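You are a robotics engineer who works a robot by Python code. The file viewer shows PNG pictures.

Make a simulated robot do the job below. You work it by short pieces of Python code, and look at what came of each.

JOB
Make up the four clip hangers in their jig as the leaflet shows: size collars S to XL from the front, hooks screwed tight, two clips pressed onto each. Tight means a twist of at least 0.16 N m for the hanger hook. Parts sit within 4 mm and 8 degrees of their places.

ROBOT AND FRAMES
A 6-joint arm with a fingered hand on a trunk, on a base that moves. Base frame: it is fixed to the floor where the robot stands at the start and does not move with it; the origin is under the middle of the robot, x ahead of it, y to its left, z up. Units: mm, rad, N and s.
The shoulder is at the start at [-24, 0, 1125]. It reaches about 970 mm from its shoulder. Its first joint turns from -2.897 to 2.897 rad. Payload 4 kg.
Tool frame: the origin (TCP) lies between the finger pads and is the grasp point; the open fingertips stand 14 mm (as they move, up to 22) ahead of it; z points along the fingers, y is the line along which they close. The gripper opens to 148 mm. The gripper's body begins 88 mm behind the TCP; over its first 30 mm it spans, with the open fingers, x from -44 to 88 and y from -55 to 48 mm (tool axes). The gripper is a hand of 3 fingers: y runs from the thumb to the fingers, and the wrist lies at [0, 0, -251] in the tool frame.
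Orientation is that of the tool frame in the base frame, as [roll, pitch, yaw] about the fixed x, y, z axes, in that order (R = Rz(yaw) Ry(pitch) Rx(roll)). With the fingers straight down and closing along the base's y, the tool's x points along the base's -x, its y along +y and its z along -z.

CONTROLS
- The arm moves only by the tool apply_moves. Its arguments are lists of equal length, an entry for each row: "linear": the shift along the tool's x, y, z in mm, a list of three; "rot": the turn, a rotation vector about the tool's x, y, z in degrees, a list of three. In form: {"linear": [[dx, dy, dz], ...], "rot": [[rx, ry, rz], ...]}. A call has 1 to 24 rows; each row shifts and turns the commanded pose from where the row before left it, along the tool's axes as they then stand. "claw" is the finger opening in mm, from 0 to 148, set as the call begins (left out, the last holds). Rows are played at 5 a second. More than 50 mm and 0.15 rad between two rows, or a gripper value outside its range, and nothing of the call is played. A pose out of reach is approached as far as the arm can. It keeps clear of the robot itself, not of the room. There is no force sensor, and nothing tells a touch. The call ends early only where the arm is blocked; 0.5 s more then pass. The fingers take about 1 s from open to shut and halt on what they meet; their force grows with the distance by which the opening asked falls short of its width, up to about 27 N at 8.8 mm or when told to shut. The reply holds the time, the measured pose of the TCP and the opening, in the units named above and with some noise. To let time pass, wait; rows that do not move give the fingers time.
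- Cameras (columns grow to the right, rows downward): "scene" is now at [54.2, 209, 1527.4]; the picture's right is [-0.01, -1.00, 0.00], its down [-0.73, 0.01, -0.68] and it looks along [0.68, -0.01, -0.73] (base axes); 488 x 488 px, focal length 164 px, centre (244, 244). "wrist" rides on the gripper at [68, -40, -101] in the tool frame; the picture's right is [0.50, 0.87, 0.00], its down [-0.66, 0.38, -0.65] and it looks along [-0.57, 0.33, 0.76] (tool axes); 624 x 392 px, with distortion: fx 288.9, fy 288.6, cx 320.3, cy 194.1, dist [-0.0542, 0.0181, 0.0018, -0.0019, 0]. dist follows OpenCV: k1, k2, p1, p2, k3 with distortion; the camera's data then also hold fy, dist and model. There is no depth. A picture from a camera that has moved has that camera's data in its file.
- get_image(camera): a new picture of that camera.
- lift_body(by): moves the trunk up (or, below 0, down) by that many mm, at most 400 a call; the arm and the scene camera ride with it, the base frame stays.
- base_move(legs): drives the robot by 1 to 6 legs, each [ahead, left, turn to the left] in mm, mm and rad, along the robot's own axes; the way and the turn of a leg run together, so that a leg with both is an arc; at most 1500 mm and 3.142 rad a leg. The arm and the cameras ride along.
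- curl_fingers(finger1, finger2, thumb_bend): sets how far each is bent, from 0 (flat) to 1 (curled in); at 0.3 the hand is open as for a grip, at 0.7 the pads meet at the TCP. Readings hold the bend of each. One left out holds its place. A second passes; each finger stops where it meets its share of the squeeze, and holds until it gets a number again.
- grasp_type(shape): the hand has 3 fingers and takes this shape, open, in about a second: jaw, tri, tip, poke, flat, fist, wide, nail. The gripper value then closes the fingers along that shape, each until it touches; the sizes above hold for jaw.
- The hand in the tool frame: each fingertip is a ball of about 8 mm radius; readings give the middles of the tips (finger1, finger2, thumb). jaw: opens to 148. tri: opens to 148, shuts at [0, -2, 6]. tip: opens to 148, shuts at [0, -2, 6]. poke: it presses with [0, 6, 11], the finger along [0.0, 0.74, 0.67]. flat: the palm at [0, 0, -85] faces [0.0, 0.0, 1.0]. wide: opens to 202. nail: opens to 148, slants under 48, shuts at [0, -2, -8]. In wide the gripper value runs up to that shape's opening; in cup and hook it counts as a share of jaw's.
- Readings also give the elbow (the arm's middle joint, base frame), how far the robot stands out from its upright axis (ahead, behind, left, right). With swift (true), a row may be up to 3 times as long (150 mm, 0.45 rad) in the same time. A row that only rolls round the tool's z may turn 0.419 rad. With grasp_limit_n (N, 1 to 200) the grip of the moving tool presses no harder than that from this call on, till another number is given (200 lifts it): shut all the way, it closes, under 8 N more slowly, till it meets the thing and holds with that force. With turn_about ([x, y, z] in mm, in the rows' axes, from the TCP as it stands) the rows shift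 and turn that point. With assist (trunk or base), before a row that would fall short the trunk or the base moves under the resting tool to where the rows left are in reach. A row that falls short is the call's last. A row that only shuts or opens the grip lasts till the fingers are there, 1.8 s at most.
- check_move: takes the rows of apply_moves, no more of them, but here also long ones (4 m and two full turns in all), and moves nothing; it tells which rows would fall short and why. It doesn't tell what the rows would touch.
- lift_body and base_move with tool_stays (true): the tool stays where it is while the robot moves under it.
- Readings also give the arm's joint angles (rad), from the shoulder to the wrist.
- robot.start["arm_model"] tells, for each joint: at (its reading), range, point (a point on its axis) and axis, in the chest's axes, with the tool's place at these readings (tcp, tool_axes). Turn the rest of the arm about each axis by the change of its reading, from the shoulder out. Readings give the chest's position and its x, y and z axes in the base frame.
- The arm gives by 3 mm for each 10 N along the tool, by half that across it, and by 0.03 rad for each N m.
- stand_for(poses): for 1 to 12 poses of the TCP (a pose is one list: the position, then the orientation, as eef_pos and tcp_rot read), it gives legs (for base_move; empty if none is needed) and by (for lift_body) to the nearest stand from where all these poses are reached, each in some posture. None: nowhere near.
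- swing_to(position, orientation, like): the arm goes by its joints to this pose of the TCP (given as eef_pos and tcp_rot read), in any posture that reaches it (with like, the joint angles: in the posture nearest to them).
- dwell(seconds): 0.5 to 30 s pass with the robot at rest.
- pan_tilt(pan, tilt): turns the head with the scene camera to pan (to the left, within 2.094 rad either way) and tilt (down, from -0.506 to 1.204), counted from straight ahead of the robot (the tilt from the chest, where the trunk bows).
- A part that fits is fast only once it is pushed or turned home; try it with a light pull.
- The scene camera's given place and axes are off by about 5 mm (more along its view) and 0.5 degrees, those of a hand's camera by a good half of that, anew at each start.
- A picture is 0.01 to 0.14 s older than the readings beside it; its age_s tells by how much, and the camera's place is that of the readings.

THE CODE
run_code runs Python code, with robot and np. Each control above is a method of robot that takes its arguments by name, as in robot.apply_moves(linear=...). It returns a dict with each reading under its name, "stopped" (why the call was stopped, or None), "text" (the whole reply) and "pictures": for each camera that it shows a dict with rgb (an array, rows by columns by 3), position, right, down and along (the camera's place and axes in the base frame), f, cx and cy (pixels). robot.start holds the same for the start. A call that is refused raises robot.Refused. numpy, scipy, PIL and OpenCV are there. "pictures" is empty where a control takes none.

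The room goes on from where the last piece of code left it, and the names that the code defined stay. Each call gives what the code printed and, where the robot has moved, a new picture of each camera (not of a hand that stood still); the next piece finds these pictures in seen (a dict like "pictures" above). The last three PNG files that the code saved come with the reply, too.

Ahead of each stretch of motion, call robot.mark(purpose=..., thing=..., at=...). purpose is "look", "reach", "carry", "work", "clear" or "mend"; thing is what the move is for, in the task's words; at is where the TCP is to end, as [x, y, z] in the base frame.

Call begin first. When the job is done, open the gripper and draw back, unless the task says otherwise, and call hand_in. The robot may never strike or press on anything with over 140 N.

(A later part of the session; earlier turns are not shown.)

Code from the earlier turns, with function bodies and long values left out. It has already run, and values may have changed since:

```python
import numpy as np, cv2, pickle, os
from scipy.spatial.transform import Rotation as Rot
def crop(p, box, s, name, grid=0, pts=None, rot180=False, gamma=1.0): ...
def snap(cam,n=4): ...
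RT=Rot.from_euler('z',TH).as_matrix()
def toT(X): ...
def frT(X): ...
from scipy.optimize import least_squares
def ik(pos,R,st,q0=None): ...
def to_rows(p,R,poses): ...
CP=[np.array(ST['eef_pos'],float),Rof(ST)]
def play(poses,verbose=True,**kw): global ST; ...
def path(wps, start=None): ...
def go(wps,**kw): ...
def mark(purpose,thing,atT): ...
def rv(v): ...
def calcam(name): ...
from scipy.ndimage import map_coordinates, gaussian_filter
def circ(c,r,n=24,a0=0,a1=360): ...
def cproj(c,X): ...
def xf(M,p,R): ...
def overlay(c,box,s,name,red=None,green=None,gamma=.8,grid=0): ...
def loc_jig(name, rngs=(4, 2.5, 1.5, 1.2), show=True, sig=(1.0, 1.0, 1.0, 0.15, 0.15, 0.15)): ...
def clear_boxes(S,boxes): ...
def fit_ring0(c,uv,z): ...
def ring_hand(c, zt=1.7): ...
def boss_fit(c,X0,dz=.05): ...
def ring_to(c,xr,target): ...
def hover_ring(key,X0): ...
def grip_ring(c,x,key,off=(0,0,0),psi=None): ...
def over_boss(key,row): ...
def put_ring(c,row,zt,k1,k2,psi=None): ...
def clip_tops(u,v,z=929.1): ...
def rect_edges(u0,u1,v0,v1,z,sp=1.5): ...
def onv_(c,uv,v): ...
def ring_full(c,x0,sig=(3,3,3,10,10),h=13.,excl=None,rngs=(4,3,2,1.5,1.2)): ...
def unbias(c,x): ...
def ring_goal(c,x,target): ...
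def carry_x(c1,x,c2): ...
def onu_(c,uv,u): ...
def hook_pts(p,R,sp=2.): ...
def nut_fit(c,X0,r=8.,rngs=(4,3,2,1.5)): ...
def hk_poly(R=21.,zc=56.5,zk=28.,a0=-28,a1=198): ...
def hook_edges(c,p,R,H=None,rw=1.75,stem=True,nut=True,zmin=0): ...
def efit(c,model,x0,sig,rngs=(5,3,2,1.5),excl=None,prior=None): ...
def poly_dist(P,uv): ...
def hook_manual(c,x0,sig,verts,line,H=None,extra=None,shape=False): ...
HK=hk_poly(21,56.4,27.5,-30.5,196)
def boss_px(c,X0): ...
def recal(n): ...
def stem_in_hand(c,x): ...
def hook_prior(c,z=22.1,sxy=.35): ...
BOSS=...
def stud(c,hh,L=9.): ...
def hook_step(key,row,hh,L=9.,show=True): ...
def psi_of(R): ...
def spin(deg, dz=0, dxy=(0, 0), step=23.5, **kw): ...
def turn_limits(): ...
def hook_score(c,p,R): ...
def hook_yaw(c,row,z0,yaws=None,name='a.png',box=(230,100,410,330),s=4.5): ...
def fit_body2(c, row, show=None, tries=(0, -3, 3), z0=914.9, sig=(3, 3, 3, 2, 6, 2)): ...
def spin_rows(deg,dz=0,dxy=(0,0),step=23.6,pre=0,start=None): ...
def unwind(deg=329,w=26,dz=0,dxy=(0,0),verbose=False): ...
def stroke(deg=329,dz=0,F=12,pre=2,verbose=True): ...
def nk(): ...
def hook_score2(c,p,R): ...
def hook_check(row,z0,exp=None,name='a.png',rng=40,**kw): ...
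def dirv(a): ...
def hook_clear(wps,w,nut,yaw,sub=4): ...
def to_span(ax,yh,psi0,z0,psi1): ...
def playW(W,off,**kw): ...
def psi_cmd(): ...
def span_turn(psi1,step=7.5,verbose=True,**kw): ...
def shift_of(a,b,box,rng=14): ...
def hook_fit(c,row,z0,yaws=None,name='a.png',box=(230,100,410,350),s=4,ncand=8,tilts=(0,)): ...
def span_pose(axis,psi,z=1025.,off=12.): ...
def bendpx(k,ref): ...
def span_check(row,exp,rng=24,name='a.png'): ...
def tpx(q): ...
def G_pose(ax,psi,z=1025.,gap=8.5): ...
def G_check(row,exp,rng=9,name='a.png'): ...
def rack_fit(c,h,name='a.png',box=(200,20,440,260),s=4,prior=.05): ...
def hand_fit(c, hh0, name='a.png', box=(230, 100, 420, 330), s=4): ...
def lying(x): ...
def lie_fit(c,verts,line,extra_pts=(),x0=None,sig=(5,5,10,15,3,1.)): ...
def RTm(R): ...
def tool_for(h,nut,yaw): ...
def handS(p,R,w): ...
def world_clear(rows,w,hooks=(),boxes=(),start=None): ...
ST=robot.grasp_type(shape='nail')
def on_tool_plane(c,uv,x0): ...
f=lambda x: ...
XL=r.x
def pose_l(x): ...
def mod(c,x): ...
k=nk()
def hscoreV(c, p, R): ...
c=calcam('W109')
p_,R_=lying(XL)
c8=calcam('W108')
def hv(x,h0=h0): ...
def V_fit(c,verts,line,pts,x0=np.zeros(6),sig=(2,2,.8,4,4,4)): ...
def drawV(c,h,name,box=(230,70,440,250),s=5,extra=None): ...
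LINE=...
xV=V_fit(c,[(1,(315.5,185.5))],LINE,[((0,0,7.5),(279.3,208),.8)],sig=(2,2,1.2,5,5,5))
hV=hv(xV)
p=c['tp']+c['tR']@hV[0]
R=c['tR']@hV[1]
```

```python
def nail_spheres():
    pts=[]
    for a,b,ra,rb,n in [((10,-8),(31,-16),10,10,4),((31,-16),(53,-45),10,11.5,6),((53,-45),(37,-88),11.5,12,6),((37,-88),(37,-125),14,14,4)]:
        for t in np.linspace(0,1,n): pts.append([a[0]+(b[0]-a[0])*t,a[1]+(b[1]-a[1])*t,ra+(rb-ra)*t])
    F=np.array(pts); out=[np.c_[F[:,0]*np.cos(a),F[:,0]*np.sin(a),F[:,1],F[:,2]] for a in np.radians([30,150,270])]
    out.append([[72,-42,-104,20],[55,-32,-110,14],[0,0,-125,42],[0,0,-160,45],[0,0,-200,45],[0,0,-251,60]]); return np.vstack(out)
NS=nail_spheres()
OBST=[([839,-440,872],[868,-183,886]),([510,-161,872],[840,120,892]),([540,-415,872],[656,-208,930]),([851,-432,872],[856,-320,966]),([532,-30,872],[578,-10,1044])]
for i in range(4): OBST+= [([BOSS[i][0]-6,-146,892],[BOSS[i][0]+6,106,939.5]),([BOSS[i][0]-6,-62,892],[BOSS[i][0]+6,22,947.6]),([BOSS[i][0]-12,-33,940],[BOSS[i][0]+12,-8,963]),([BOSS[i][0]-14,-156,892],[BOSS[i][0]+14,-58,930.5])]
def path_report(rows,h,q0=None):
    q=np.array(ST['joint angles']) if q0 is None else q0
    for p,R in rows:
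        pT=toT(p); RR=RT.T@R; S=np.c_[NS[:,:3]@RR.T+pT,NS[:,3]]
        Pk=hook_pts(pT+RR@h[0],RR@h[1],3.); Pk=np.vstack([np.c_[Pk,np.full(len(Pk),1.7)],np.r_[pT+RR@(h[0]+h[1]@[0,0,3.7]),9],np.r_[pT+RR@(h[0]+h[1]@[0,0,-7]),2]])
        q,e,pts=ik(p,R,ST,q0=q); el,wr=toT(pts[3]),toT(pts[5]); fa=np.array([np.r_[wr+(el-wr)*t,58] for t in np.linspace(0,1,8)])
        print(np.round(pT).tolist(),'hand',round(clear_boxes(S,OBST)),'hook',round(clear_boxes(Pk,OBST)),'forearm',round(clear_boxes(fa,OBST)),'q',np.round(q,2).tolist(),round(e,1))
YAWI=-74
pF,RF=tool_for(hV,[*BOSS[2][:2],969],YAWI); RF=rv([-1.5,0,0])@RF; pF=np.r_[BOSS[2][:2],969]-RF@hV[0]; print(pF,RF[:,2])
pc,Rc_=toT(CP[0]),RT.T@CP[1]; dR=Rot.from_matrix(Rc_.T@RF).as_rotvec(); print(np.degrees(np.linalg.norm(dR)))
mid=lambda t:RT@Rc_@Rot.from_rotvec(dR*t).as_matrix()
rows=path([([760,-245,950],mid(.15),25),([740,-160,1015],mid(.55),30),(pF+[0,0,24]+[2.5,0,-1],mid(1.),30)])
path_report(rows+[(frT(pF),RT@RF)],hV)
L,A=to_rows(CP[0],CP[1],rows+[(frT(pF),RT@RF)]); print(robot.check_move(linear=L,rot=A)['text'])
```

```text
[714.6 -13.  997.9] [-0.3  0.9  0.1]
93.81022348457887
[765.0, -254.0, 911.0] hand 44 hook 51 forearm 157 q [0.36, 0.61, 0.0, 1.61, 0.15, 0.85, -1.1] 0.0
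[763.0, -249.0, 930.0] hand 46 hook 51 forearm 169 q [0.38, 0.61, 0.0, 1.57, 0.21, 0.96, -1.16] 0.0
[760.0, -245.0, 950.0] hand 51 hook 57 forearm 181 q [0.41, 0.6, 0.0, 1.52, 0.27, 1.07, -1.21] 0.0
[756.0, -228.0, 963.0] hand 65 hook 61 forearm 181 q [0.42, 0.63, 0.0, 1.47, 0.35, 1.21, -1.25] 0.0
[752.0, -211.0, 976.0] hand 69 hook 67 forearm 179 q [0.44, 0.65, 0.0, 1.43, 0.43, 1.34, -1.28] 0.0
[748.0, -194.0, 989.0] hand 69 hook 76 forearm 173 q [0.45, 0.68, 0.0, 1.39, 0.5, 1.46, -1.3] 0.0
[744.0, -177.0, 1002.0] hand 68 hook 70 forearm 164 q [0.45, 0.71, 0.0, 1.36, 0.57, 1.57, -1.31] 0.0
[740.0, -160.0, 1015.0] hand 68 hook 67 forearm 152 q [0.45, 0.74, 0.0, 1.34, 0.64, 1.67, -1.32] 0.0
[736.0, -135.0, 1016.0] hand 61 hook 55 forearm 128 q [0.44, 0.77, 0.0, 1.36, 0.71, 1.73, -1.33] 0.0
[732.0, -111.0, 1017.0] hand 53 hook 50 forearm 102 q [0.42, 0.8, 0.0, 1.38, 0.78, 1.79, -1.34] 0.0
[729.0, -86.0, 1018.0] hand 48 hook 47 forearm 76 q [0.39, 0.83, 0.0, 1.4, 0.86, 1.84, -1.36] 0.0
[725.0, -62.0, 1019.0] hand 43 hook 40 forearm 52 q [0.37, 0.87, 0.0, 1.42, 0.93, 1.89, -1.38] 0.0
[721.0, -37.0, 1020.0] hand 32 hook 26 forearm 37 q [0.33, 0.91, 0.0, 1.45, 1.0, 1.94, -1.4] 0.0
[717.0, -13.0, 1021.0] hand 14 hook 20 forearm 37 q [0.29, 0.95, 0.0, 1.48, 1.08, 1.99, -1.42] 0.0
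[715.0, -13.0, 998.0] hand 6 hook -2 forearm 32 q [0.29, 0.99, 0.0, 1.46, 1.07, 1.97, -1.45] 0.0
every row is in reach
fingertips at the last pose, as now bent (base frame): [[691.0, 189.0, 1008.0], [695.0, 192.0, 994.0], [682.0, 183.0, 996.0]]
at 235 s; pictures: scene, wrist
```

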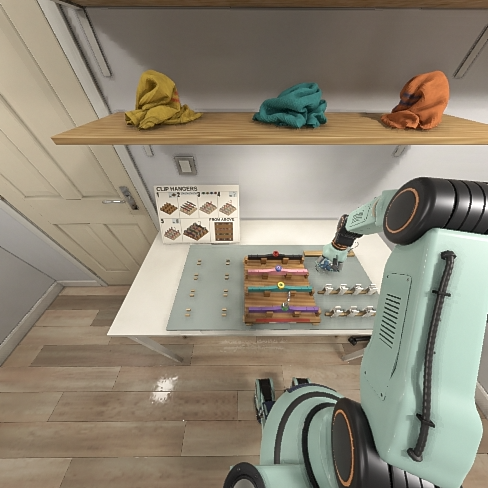

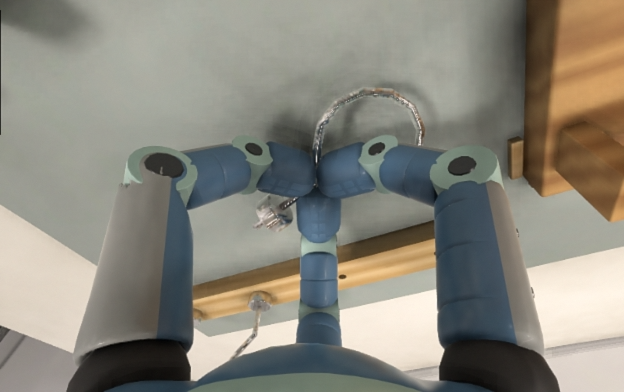

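```python
YAWI=-76
pF,RF=tool_for(hV,[*BOSS[2][:2],969],YAWI); RF=rv([-1.5,0,0])@RF; pF=np.r_[BOSS[2][:2],969]-RF@hV[0]
dR=Rot.from_matrix(Rc_.T@RF).as_rotvec()
rows=path([([760,-245,950],mid(.15),25),([740,-160,1015],mid(.55),30),(pF+[0,-22,24]+[2.5,0,-1],mid(.95),30),(pF+[0,0,22]+[2.5,0,-1],mid(1.),12)])
mark('carry','fallen hook to the L hanger',pF)
play(rows)
k=nk(); c=loc_jig(k); print(k,c['tp'],toT(CP[0]))
crop(c,(0,0,624,392),2,'a.png',gamma=.8)
drawV(c,hV,'b.png',(200,70,440,290),4.5,extra=np.vstack([circ(BOSS[2],5.1,24)[:,:3],circ(BOSS[2]-[0,0,1],12,30)[:,:3]]))
```

```text
t=238.0 cmd [ 717.3  -13.  1018.9] [16.12, -17.18, 54.53] | eef [ 714.6  -12.7 1021.2] [15.74, -16.83, 54.63]
   w 4.1 tips [[7.6, 4.2, -9.1], [-7.7, 3.6, -9.8], [0.1, -10.4, -9.3]] q [0.298, 0.93, 0.0, 1.522, 1.098, 1.963, -1.438] stopped None
W110 dpose [-0.49, 0.0, -0.91, 0.03, -0.09, -0.01] [0.09, 0.13, 0.1, 0.06, 0.04, 0.02] 206 0.19
W110 [ 714.5  -13.2 1020.3] [ 717.3  -13.  1018.9]
at 238 s; pictures: scene, wrist, a.png, b.png
```

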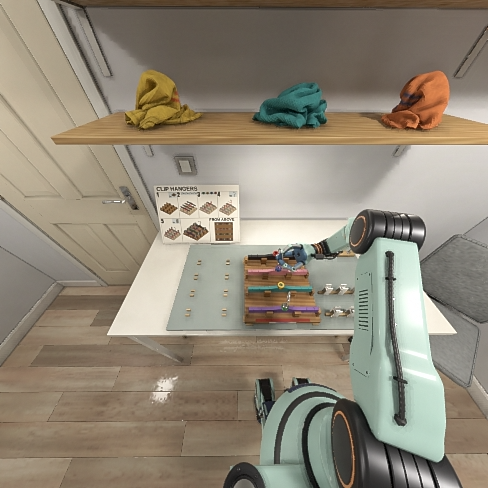

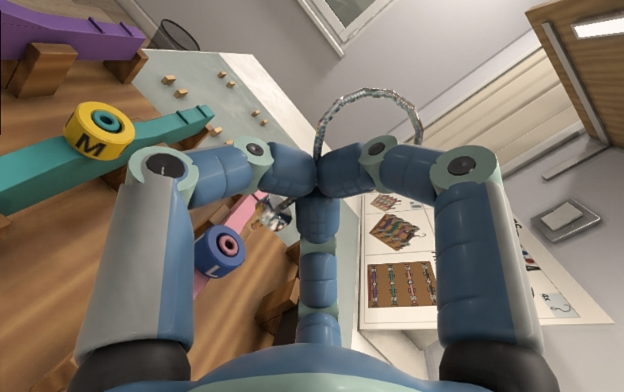

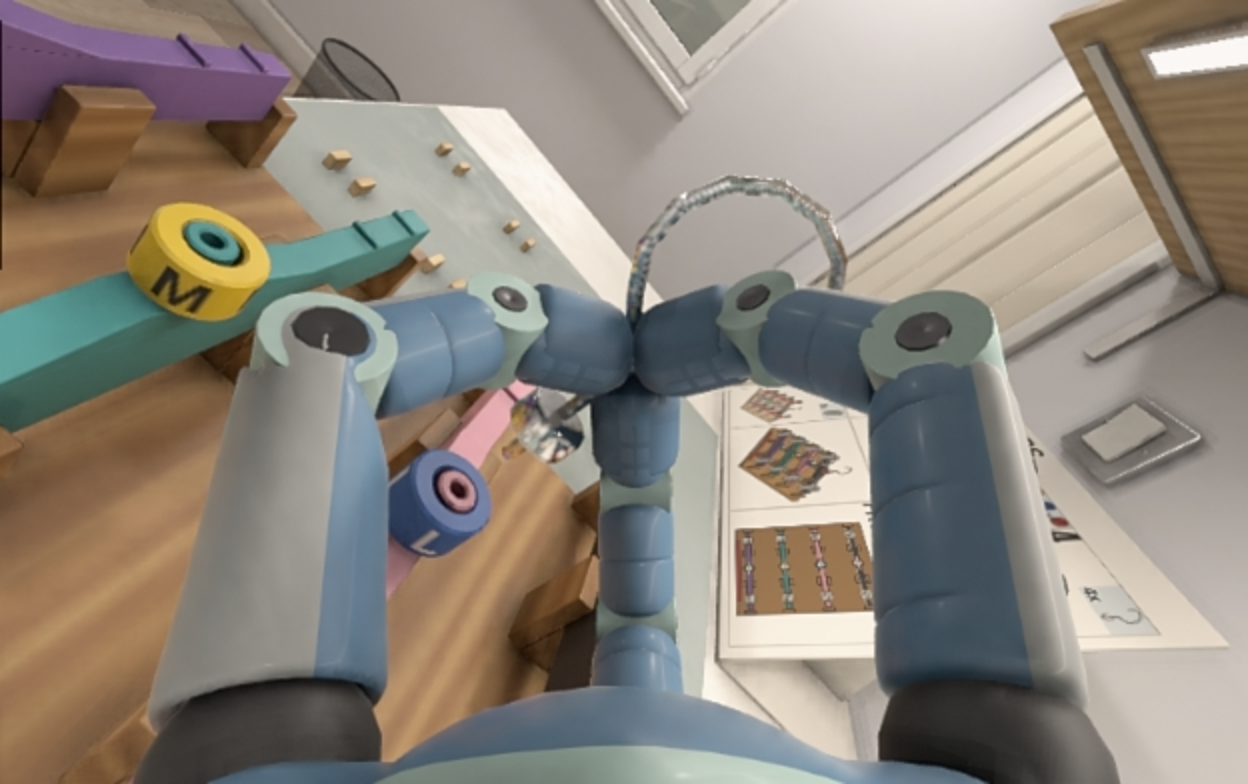

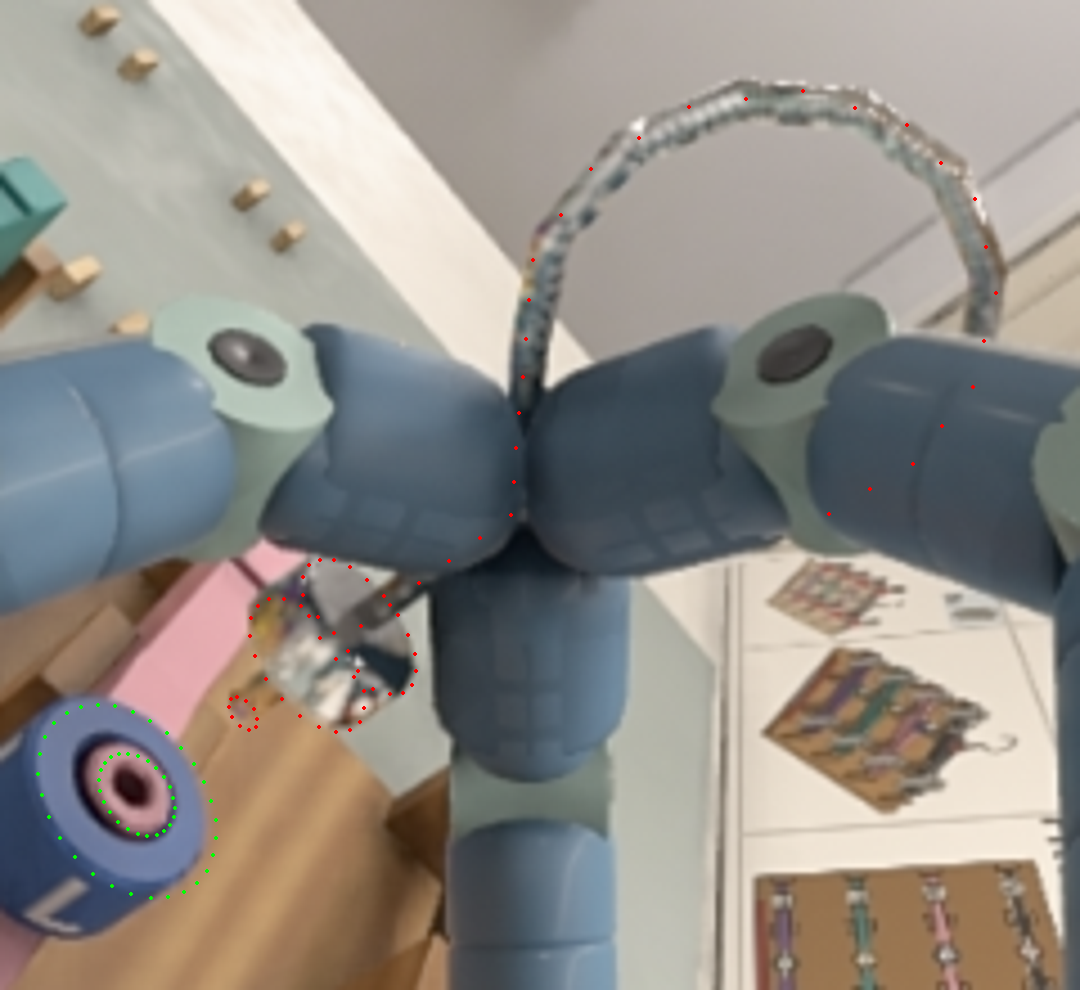

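```python
xb,ib=boss_fit(c,np.r_[BOSS[2][0]-.8,BOSS[2][1]+1.2,963])
def studV(c,h,L=9.): return c['tp']+c['tR']@(h[0]+h[1]@[0,0,-L])
print('stud',np.round(studV(c,hV),2),'axis',np.round(c['tR']@hV[1][:,2],3).tolist(),'yaw',np.degrees(np.arctan2(*(c['tR']@hV[1][:,0])[1::-1])))
print('creep',shift_of('W109','W110',(255,205,290,232),6))
overlay(c,(205,195,300,275),11,'a.png',cproj(c,np.vstack([xf(circ([0,0,z],r,20),c['tp']+c['tR']@hV[0],c['tR']@hV[1])[:,:3] for z,r in [(0,8),(7.5,8),(-9,1.8)]])),cproj(c,np.vstack([circ(xb,5.1,24)[:,:3],circ(xb,2.3,16)[:,:3]])))
crop(c,(360,250,450,320),12,'b.png',gamma=.9)
```

```text
boss [713.96, -20.96, 963.0] [0.06, 0.09, 0.05] 0.13 38
stud [714.5 -21.7 982.4] axis [0.002, 0.026, 1.0] yaw -76.28527354434326
creep (array([ 0.3, -0.1]), 0.62)
at 238 s; pictures: a.png, b.png
```

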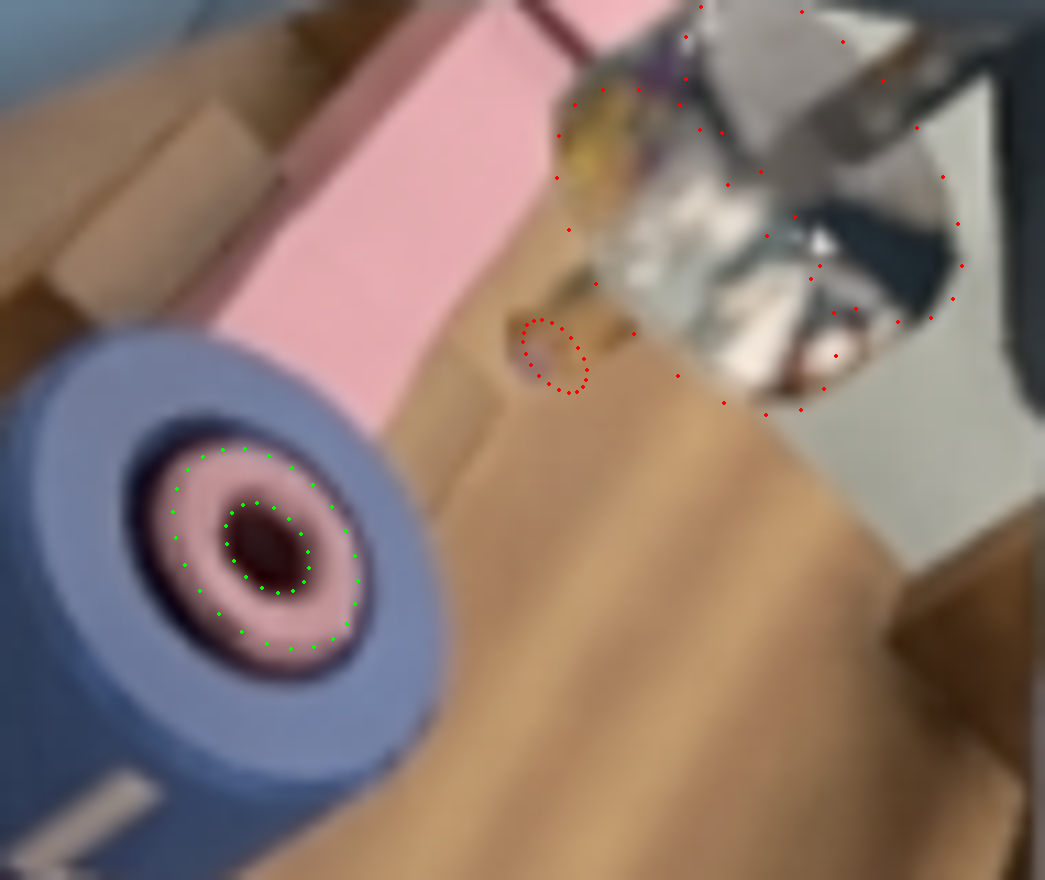

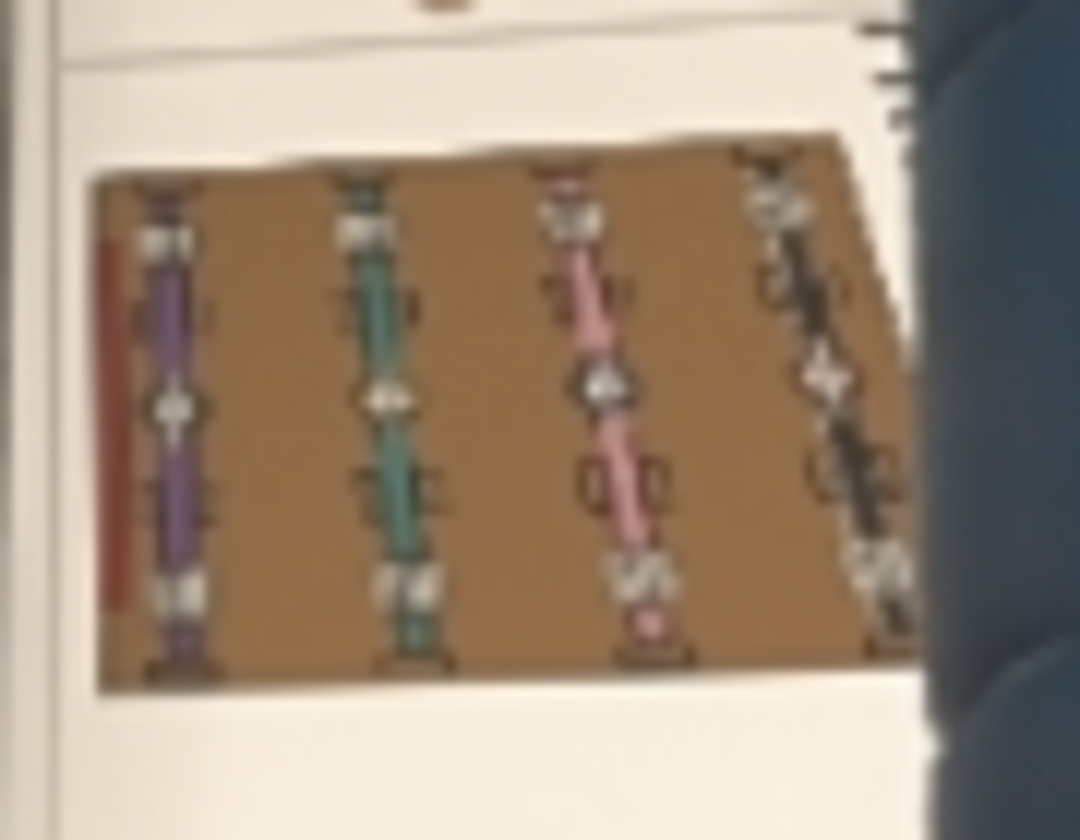

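```python
def nudge_h(c,h,uv_model,uv_true,X):
    # move the hook in the hand at right angles to the line of sight so that X projects to uv_true
    J=np.array([(cproj(c,(X+e*.5)[None])[0]-cproj(c,(X-e*.5)[None])[0]) for e in np.eye(3)]).T
    d=np.linalg.pinv(J)@(np.array(uv_true)-np.array(uv_model)); return (h[0]+c['tR'].T@d,h[1]),d
S=studV(c,hV); hV2,d=nudge_h(c,hV,cproj(c,S[None])[0],(254.6,226.6),S); print(cproj(c,S[None])[0],d)
S=studV(c,hV2); dd=xb-S; print(S,dd)
go([(toT(CP[0])+[dd[0],dd[1],dd[2]+2.2],CP[1],6)])
k=nk(); c=loc_jig(k); print(k,c['tp'],toT(CP[0]))
xb,ib=boss_fit(c,xb); print('stud',np.round(studV(c,hV2),2))
def draw_ins(c,h,xb,name='a.png',box=(225,195,300,260),s=14):
    overlay(c,box,s,name,cproj(c,np.vstack([xf(circ([0,0,z],r,20),c['tp']+c['tR']@h[0],c['tR']@h[1])[:,:3] for z,r in [(0,8),(7.5,8),(-9,1.8)]])),cproj(c,np.vstack([circ(xb,5.1,24)[:,:3],circ(xb,2.3,16)[:,:3]])))
draw_ins(c,hV2,xb); crop(c,(225,195,300,260),14,'b.png',gamma=.7)
```

```text
[255.  226.9] [-0.2  0.  -0. ]
[714.3 -21.7 982.3] [ -0.4   0.7 -19.3]
t=239.1 cmd [ 717.   -12.3 1001.8] [16.12, -17.18, 54.53] | eef [ 714.4  -12.6 1004.2] [15.68, -16.78, 54.65]
   w 4.1 tips [[7.6, 4.2, -9.1], [-7.7, 3.6, -9.8], [0.1, -10.4, -9.3]] q [0.297, 0.969, 0.0, 1.504, 1.093, 1.953, -1.457] stopped None
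W111 dpose [0.93, 0.2, -0.47, 0.04, 0.11, 0.13] [0.08, 0.1, 0.09, 0.06, 0.04, 0.02] 187 0.16
W111 [ 715.2  -12.6 1002.8] [ 717.   -12.3 1001.8]
boss [714.71, -20.73, 963.0] [0.07, 0.11, 0.05] 0.15 26
stud [715.  -21.1 964.9]
at 239 s; pictures: scene, wrist, a.png, b.png
```

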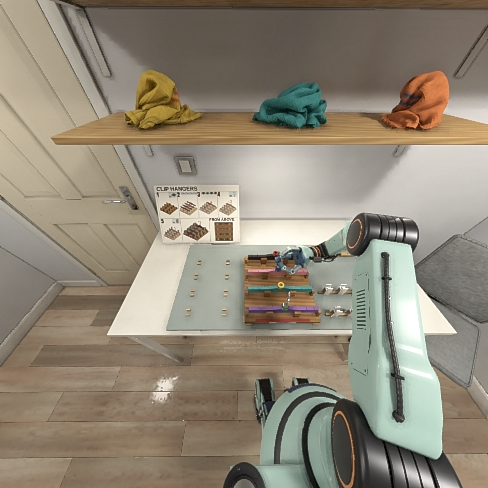

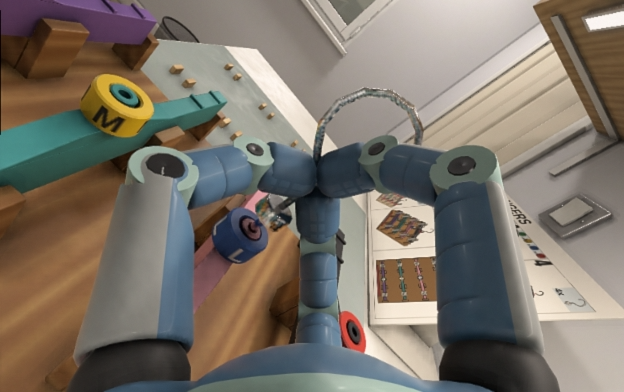

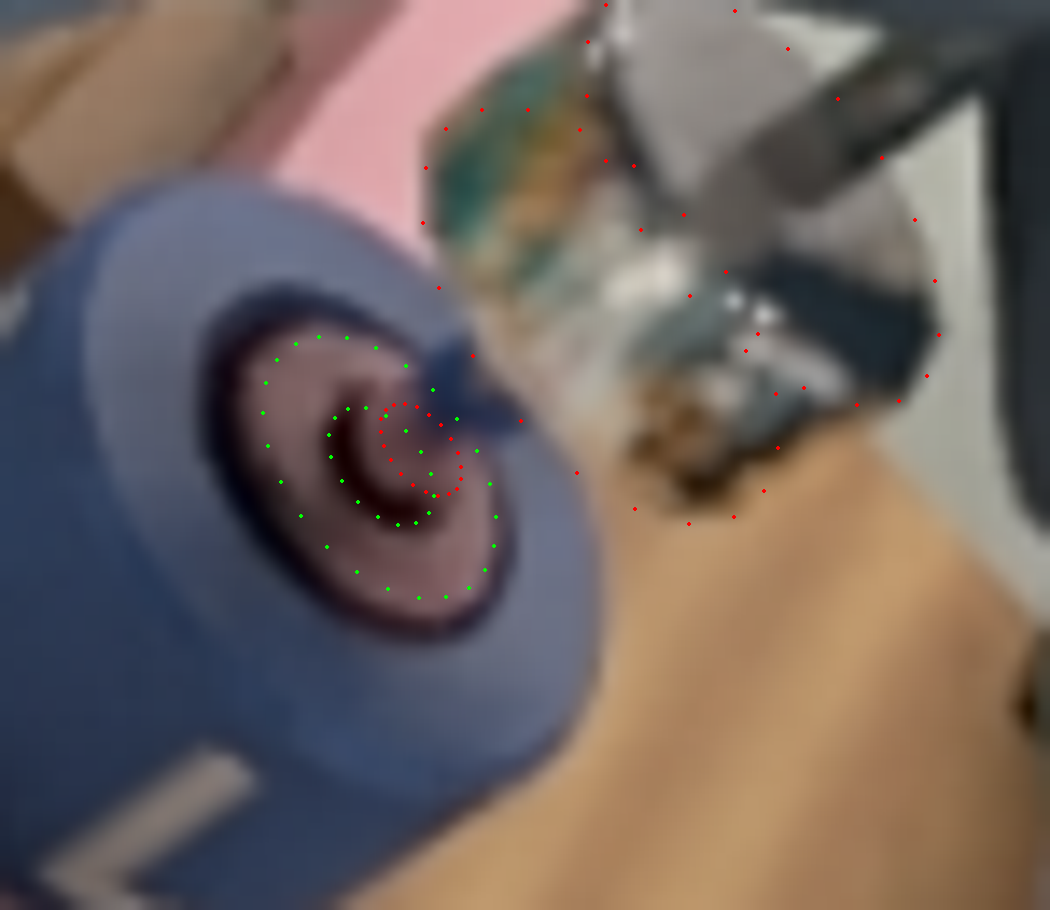

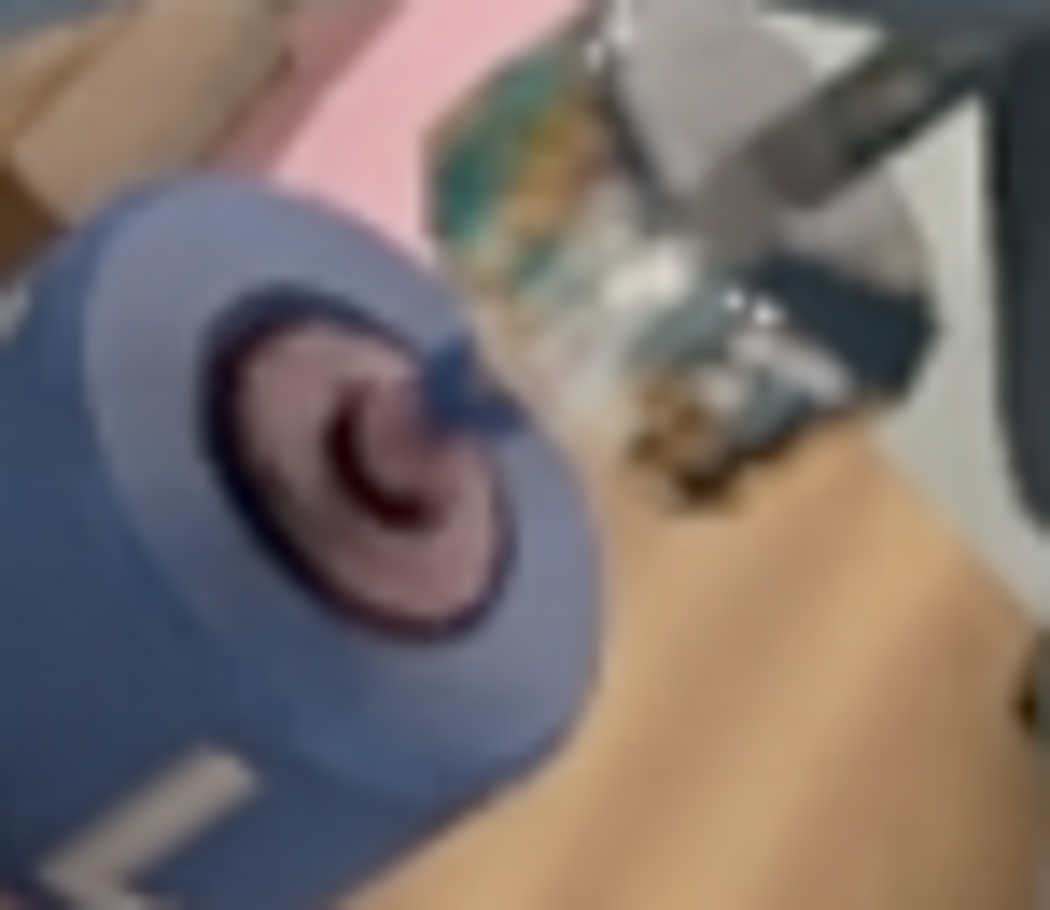

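```python
go([(toT(CP[0])+[0,0,-3.6],CP[1],1.2)])
k=nk(); c=loc_jig(k); print(k,c['tp'],toT(CP[0])); print('stud',np.round(studV(c,hV2),2))
print('hook shift in picture',shift_of('W111',k,(275,200,295,226),6),shift_of('W111',k,(335,84,420,120),6))
draw_ins(c,hV2,xb); crop(c,(225,195,300,260),14,'b.png',gamma=.7)
```

```text
t=239.9 cmd [717.  -12.3 998.2] [16.12, -17.18, 54.53] | eef [715.3 -12.4 998.9] [15.74, -16.83, 54.63]
   w 4.0 tips [[7.6, 4.2, -9.1], [-7.7, 3.6, -9.8], [0.1, -10.4, -9.3]] q [0.297, 0.976, 0.0, 1.501, 1.091, 1.951, -1.461] stopped None
W112 dpose [-0.19, -0.91, 0.12, -0.08, 0.07, 0.12] [0.07, 0.1, 0.1, 0.06, 0.04, 0.02] 191 0.14
W112 [715.3 -12.9 999.1] [717.  -12.3 998.2]
stud [715.1 -21.4 961.2]
hook shift in picture (array([-0. , -0.2]), 0.94) (array([ 0. , -0.2]), 0.89)
at 240 s; pictures: scene, wrist, a.png, b.png
```

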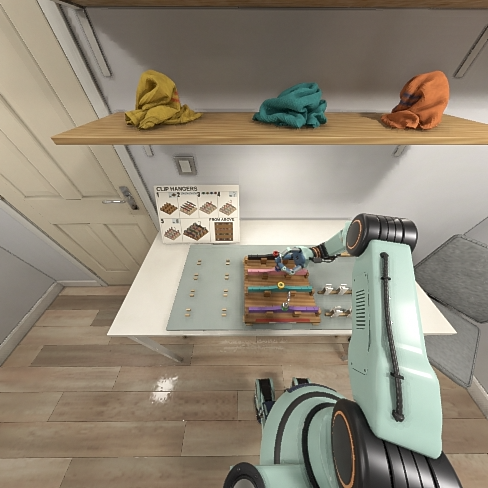

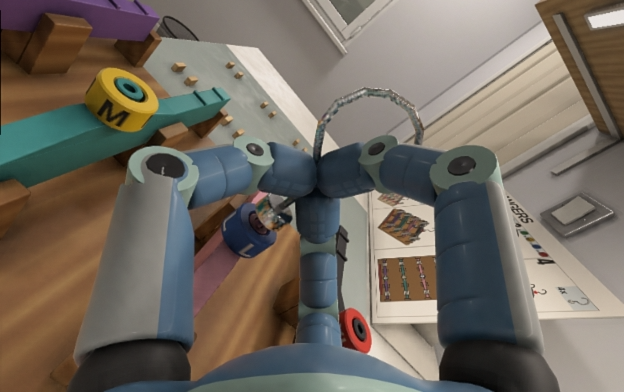

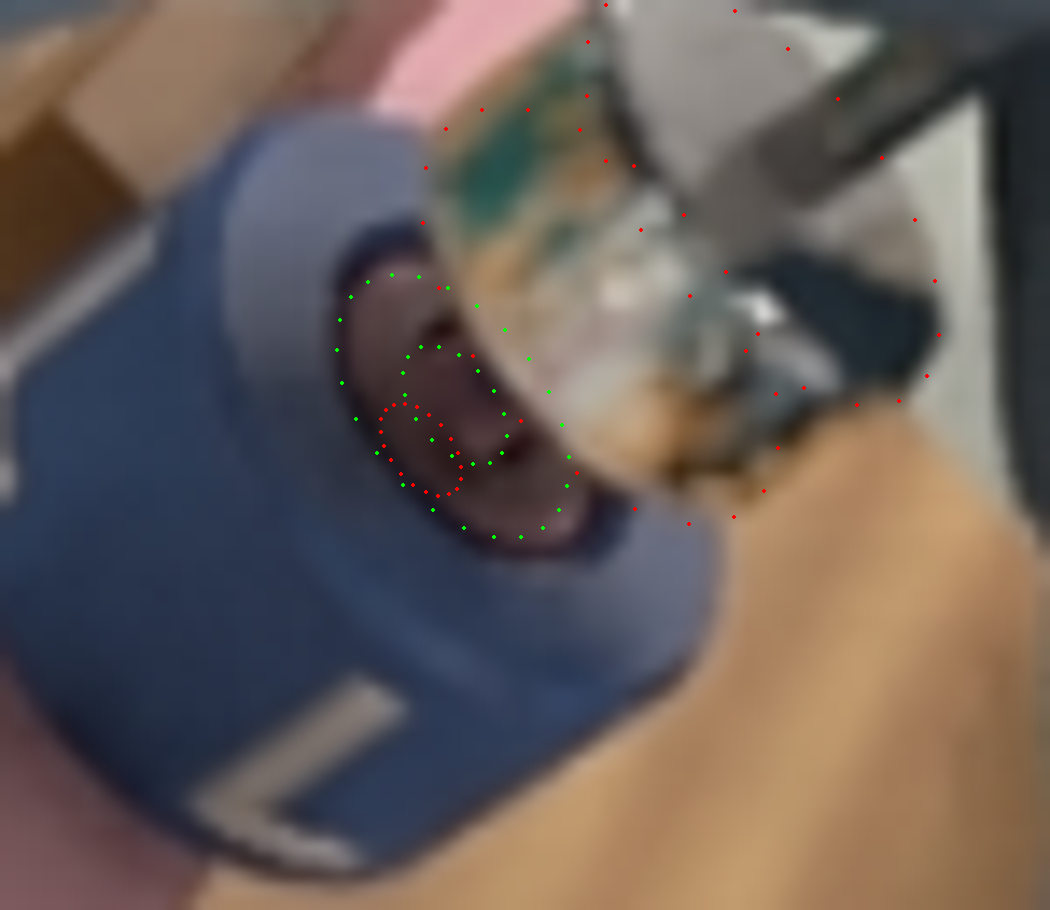

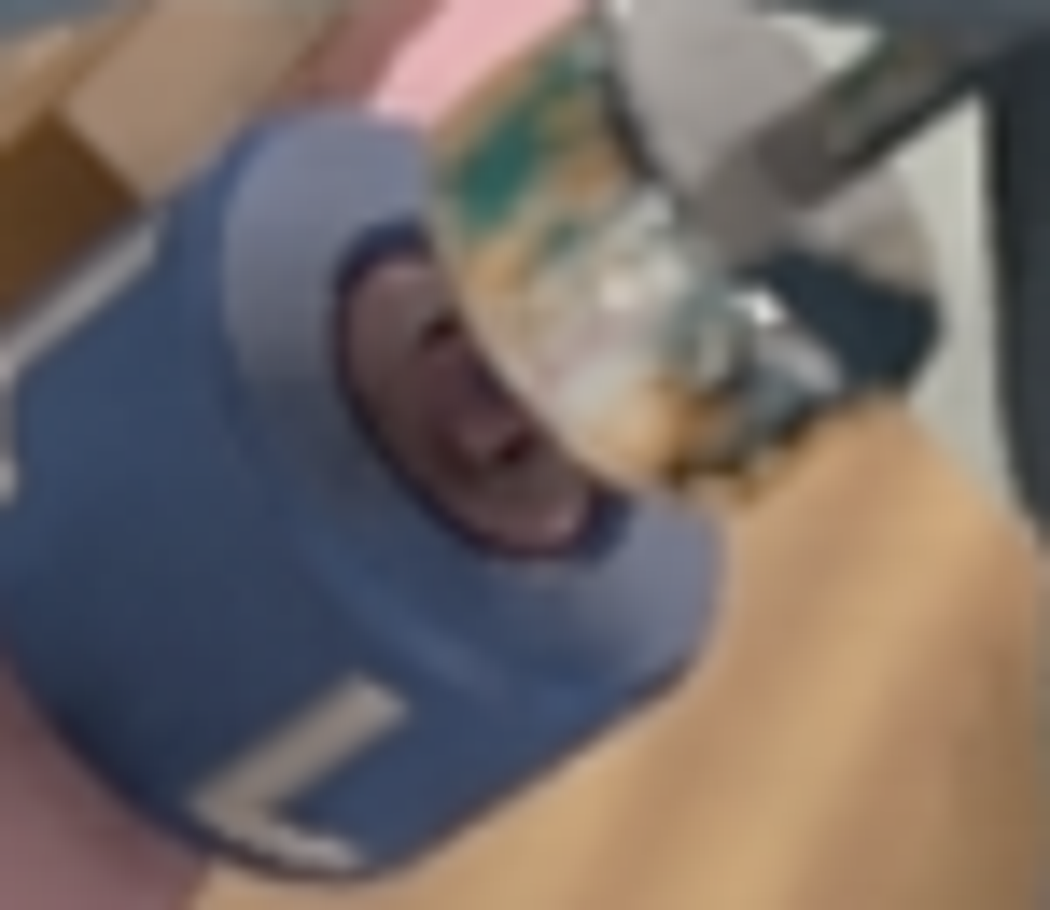

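```python
go([(toT(CP[0])+[0,0,-2.6],CP[1],1.3)])
k=nk(); c=loc_jig(k); print(k,c['tp'],toT(CP[0])); print('nut above boss',np.round(studV(c,hV2,0)-xb,2))
print('hook shift in picture',shift_of('W111',k,(275,200,295,226),6),shift_of('W111',k,(335,84,420,120),6))
crop(c,(200,70,440,290),4.5,'a.png',gamma=.8); crop(c,(225,195,300,260),14,'b.png',gamma=.7)
```

```text
t=240.5 cmd [717.  -12.3 995.6] [16.12, -17.18, 54.53] | eef [714.8 -12.8 997.9] [15.68, -16.78, 54.65]
   w 4.0 tips [[7.6, 4.2, -9.1], [-7.7, 3.6, -9.8], [0.1, -10.4, -9.3]] q [0.297, 0.979, 0.0, 1.497, 1.089, 1.951, -1.463] stopped None
W113 dpose [0.19, -0.09, -0.27, -0.12, 0.1, 0.1] [0.07, 0.11, 0.1, 0.06, 0.04, 0.02] 183 0.14
W113 [715.3 -13.2 997.9] [717.  -12.3 995.6]
nut above boss [ 0.4 -0.8  5.9]
hook shift in picture (array([ 1.2, -0.7]), 0.77) (array([ 0.5, -2.1]), 0.74)
at 241 s; pictures: scene, wrist, a.png, b.png
```

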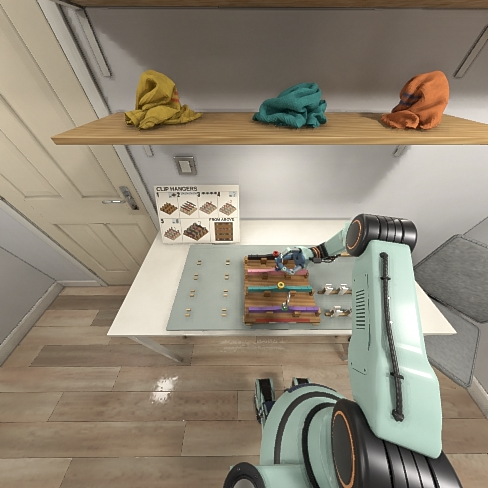

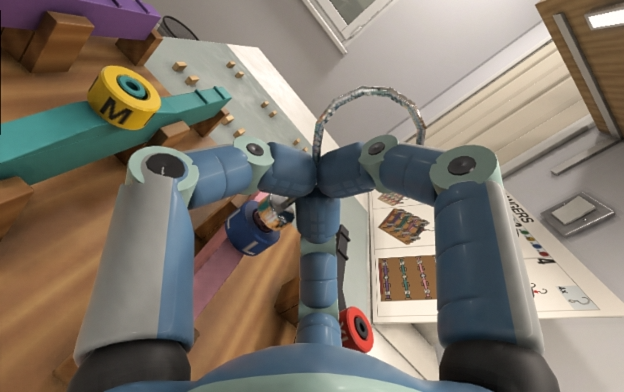

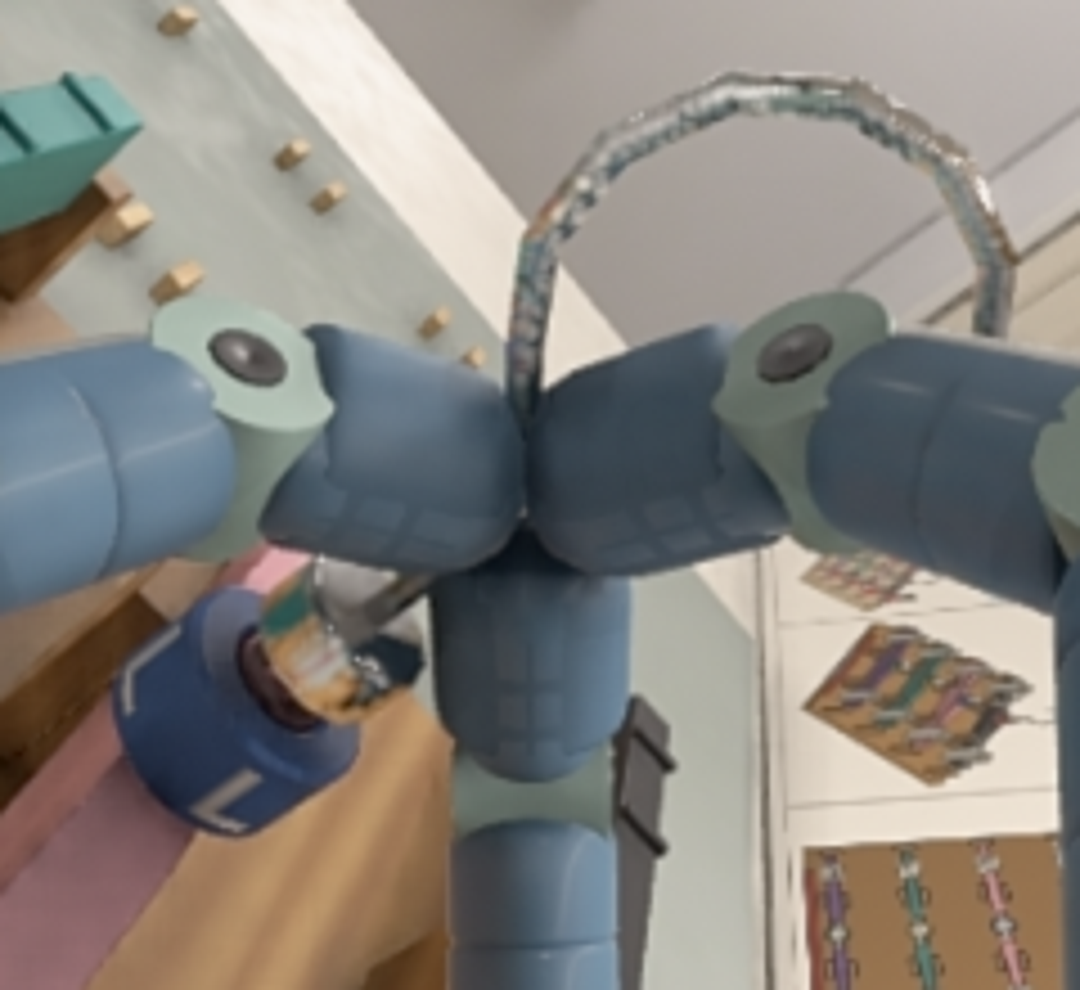

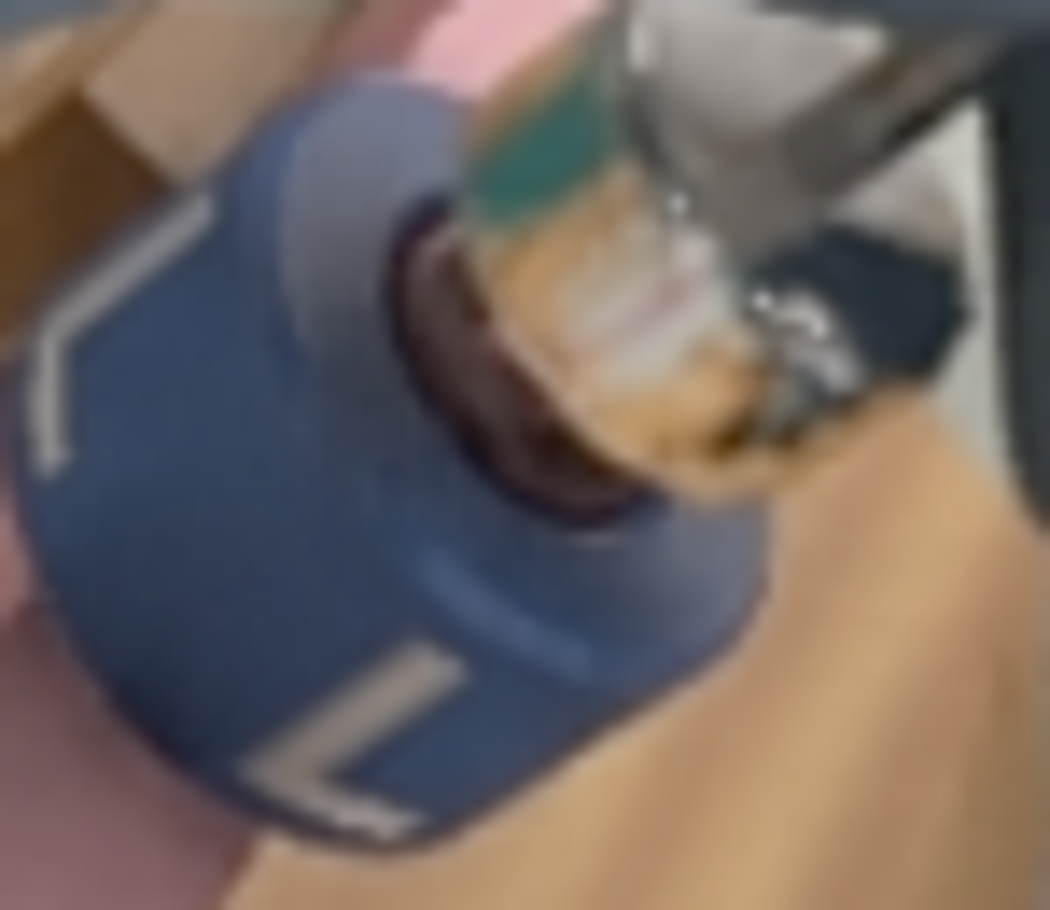

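```python
axp=toT(CP[0])+(np.r_[xb[:2],0]-np.r_[c['tp'][:2],0])
def about_axis(deg,axp,dz=0,step=4.):
    n=int(np.ceil(abs(deg)/step)); p,R=toT(CP[0]),RT.T@CP[1]; out=[]
    for k in range(1,n+1):
        Q=rv([0,0,-deg*k/n]); out.append((frT(axp+Q@(p-axp)+[0,0,dz*k/n]),RT@Q@R))
    return out
rr=about_axis(32,axp); path_report([(p+frT([-1.8,-.7,2]),R) for p,R in rr],hV2)
s=snap('scene',4); crop(s,(265,195,405,305),8,'a.png',gamma=.9)
```

```text
[716.0, -13.0, 998.0] hand 10 hook -2 forearm 43 q [0.31, 0.96, 0.0, 1.55, 1.12, 1.91, -1.49] 0.0
[716.0, -13.0, 998.0] hand 10 hook -2 forearm 54 q [0.33, 0.94, 0.0, 1.61, 1.17, 1.88, -1.51] 0.0
[717.0, -13.0, 998.0] hand 8 hook -2 forearm 41 q [0.34, 0.92, 0.0, 1.68, 1.21, 1.84, -1.54] 0.0
[717.0, -13.0, 998.0] hand 8 hook -2 forearm 27 q [0.36, 0.9, 0.0, 1.74, 1.25, 1.81, -1.57] 0.0
[718.0, -14.0, 998.0] hand 8 hook -2 forearm 14 q [0.37, 0.88, 0.0, 1.8, 1.3, 1.78, -1.6] 0.0
[718.0, -14.0, 998.0] hand 1 hook -2 forearm 3 q [0.38, 0.86, 0.0, 1.85, 1.35, 1.76, -1.64] 0.0
[719.0, -14.0, 998.0] hand -6 hook -2 forearm -4 q [0.39, 0.85, 0.0, 1.91, 1.41, 1.73, -1.67] 0.0
[719.0, -14.0, 998.0] hand -9 hook -2 forearm -7 q [0.39, 0.83, 0.0, 1.97, 1.46, 1.71, -1.71] 0.0
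at 241 s; pictures: a.png
```

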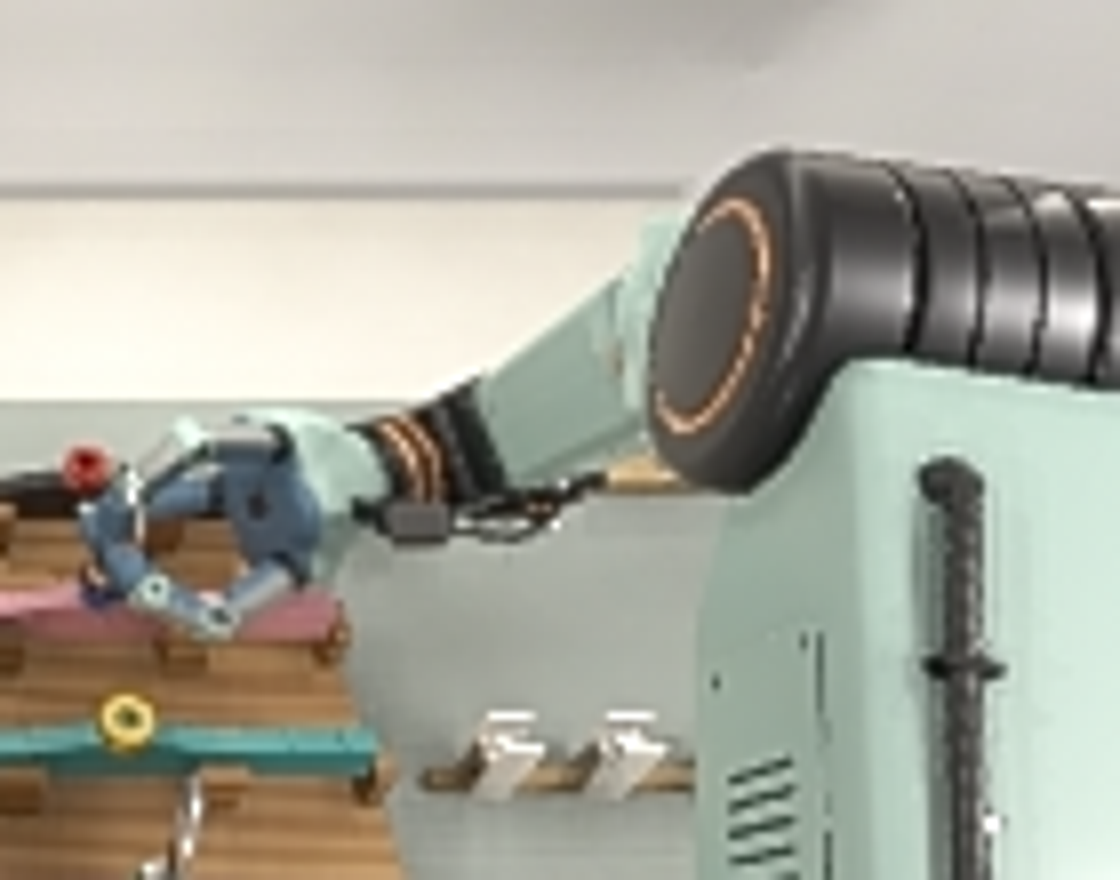

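```python
mark('work','start the thread of the hook of the L hanger',toT(CP[0]))
play(about_axis(20,axp,dz=-0.2))
k=nk(); c=loc_jig(k); print(k,c['tp'],toT(CP[0])); print('nut above boss',np.round(studV(c,hV2,0)-xb,2))
print('hook shift in picture',shift_of('W111',k,(275,200,295,226),8),shift_of('W111',k,(335,84,420,120),8))
crop(c,(200,70,440,290),4.5,'a.png',gamma=.8); crop(c,(225,195,300,260),14,'b.png',gamma=.7)
```

```text
t=242.0 cmd [719.5 -12.9 995.4] [-3.88, 2.51, 57.12] | eef [716.5 -13.1 998.7] [-4.08, 2.7, 57.1]
   w 4.4 tips [[7.6, 4.2, -9.1], [-7.3, 3.5, -8.4], [-0.4, -9.9, -9.4]] q [0.368, 0.878, 0.0, 1.801, 1.302, 1.78, -1.604] stopped None
W114 dpose [0.36, -0.14, -1.02, -0.02, 0.14, 0.27] [0.09, 0.14, 0.14, 0.08, 0.05, 0.02] 127 0.26
W114 [717.1 -14.  997.2] [719.5 -12.9 995.4]
nut above boss [-0.6 -1.   5.2]
hook shift in picture (array([ 2. , -1.1]), 0.42) (array([-6.,  8.]), 0.2)
at 242 s; pictures: scene, wrist, a.png, b.png
```

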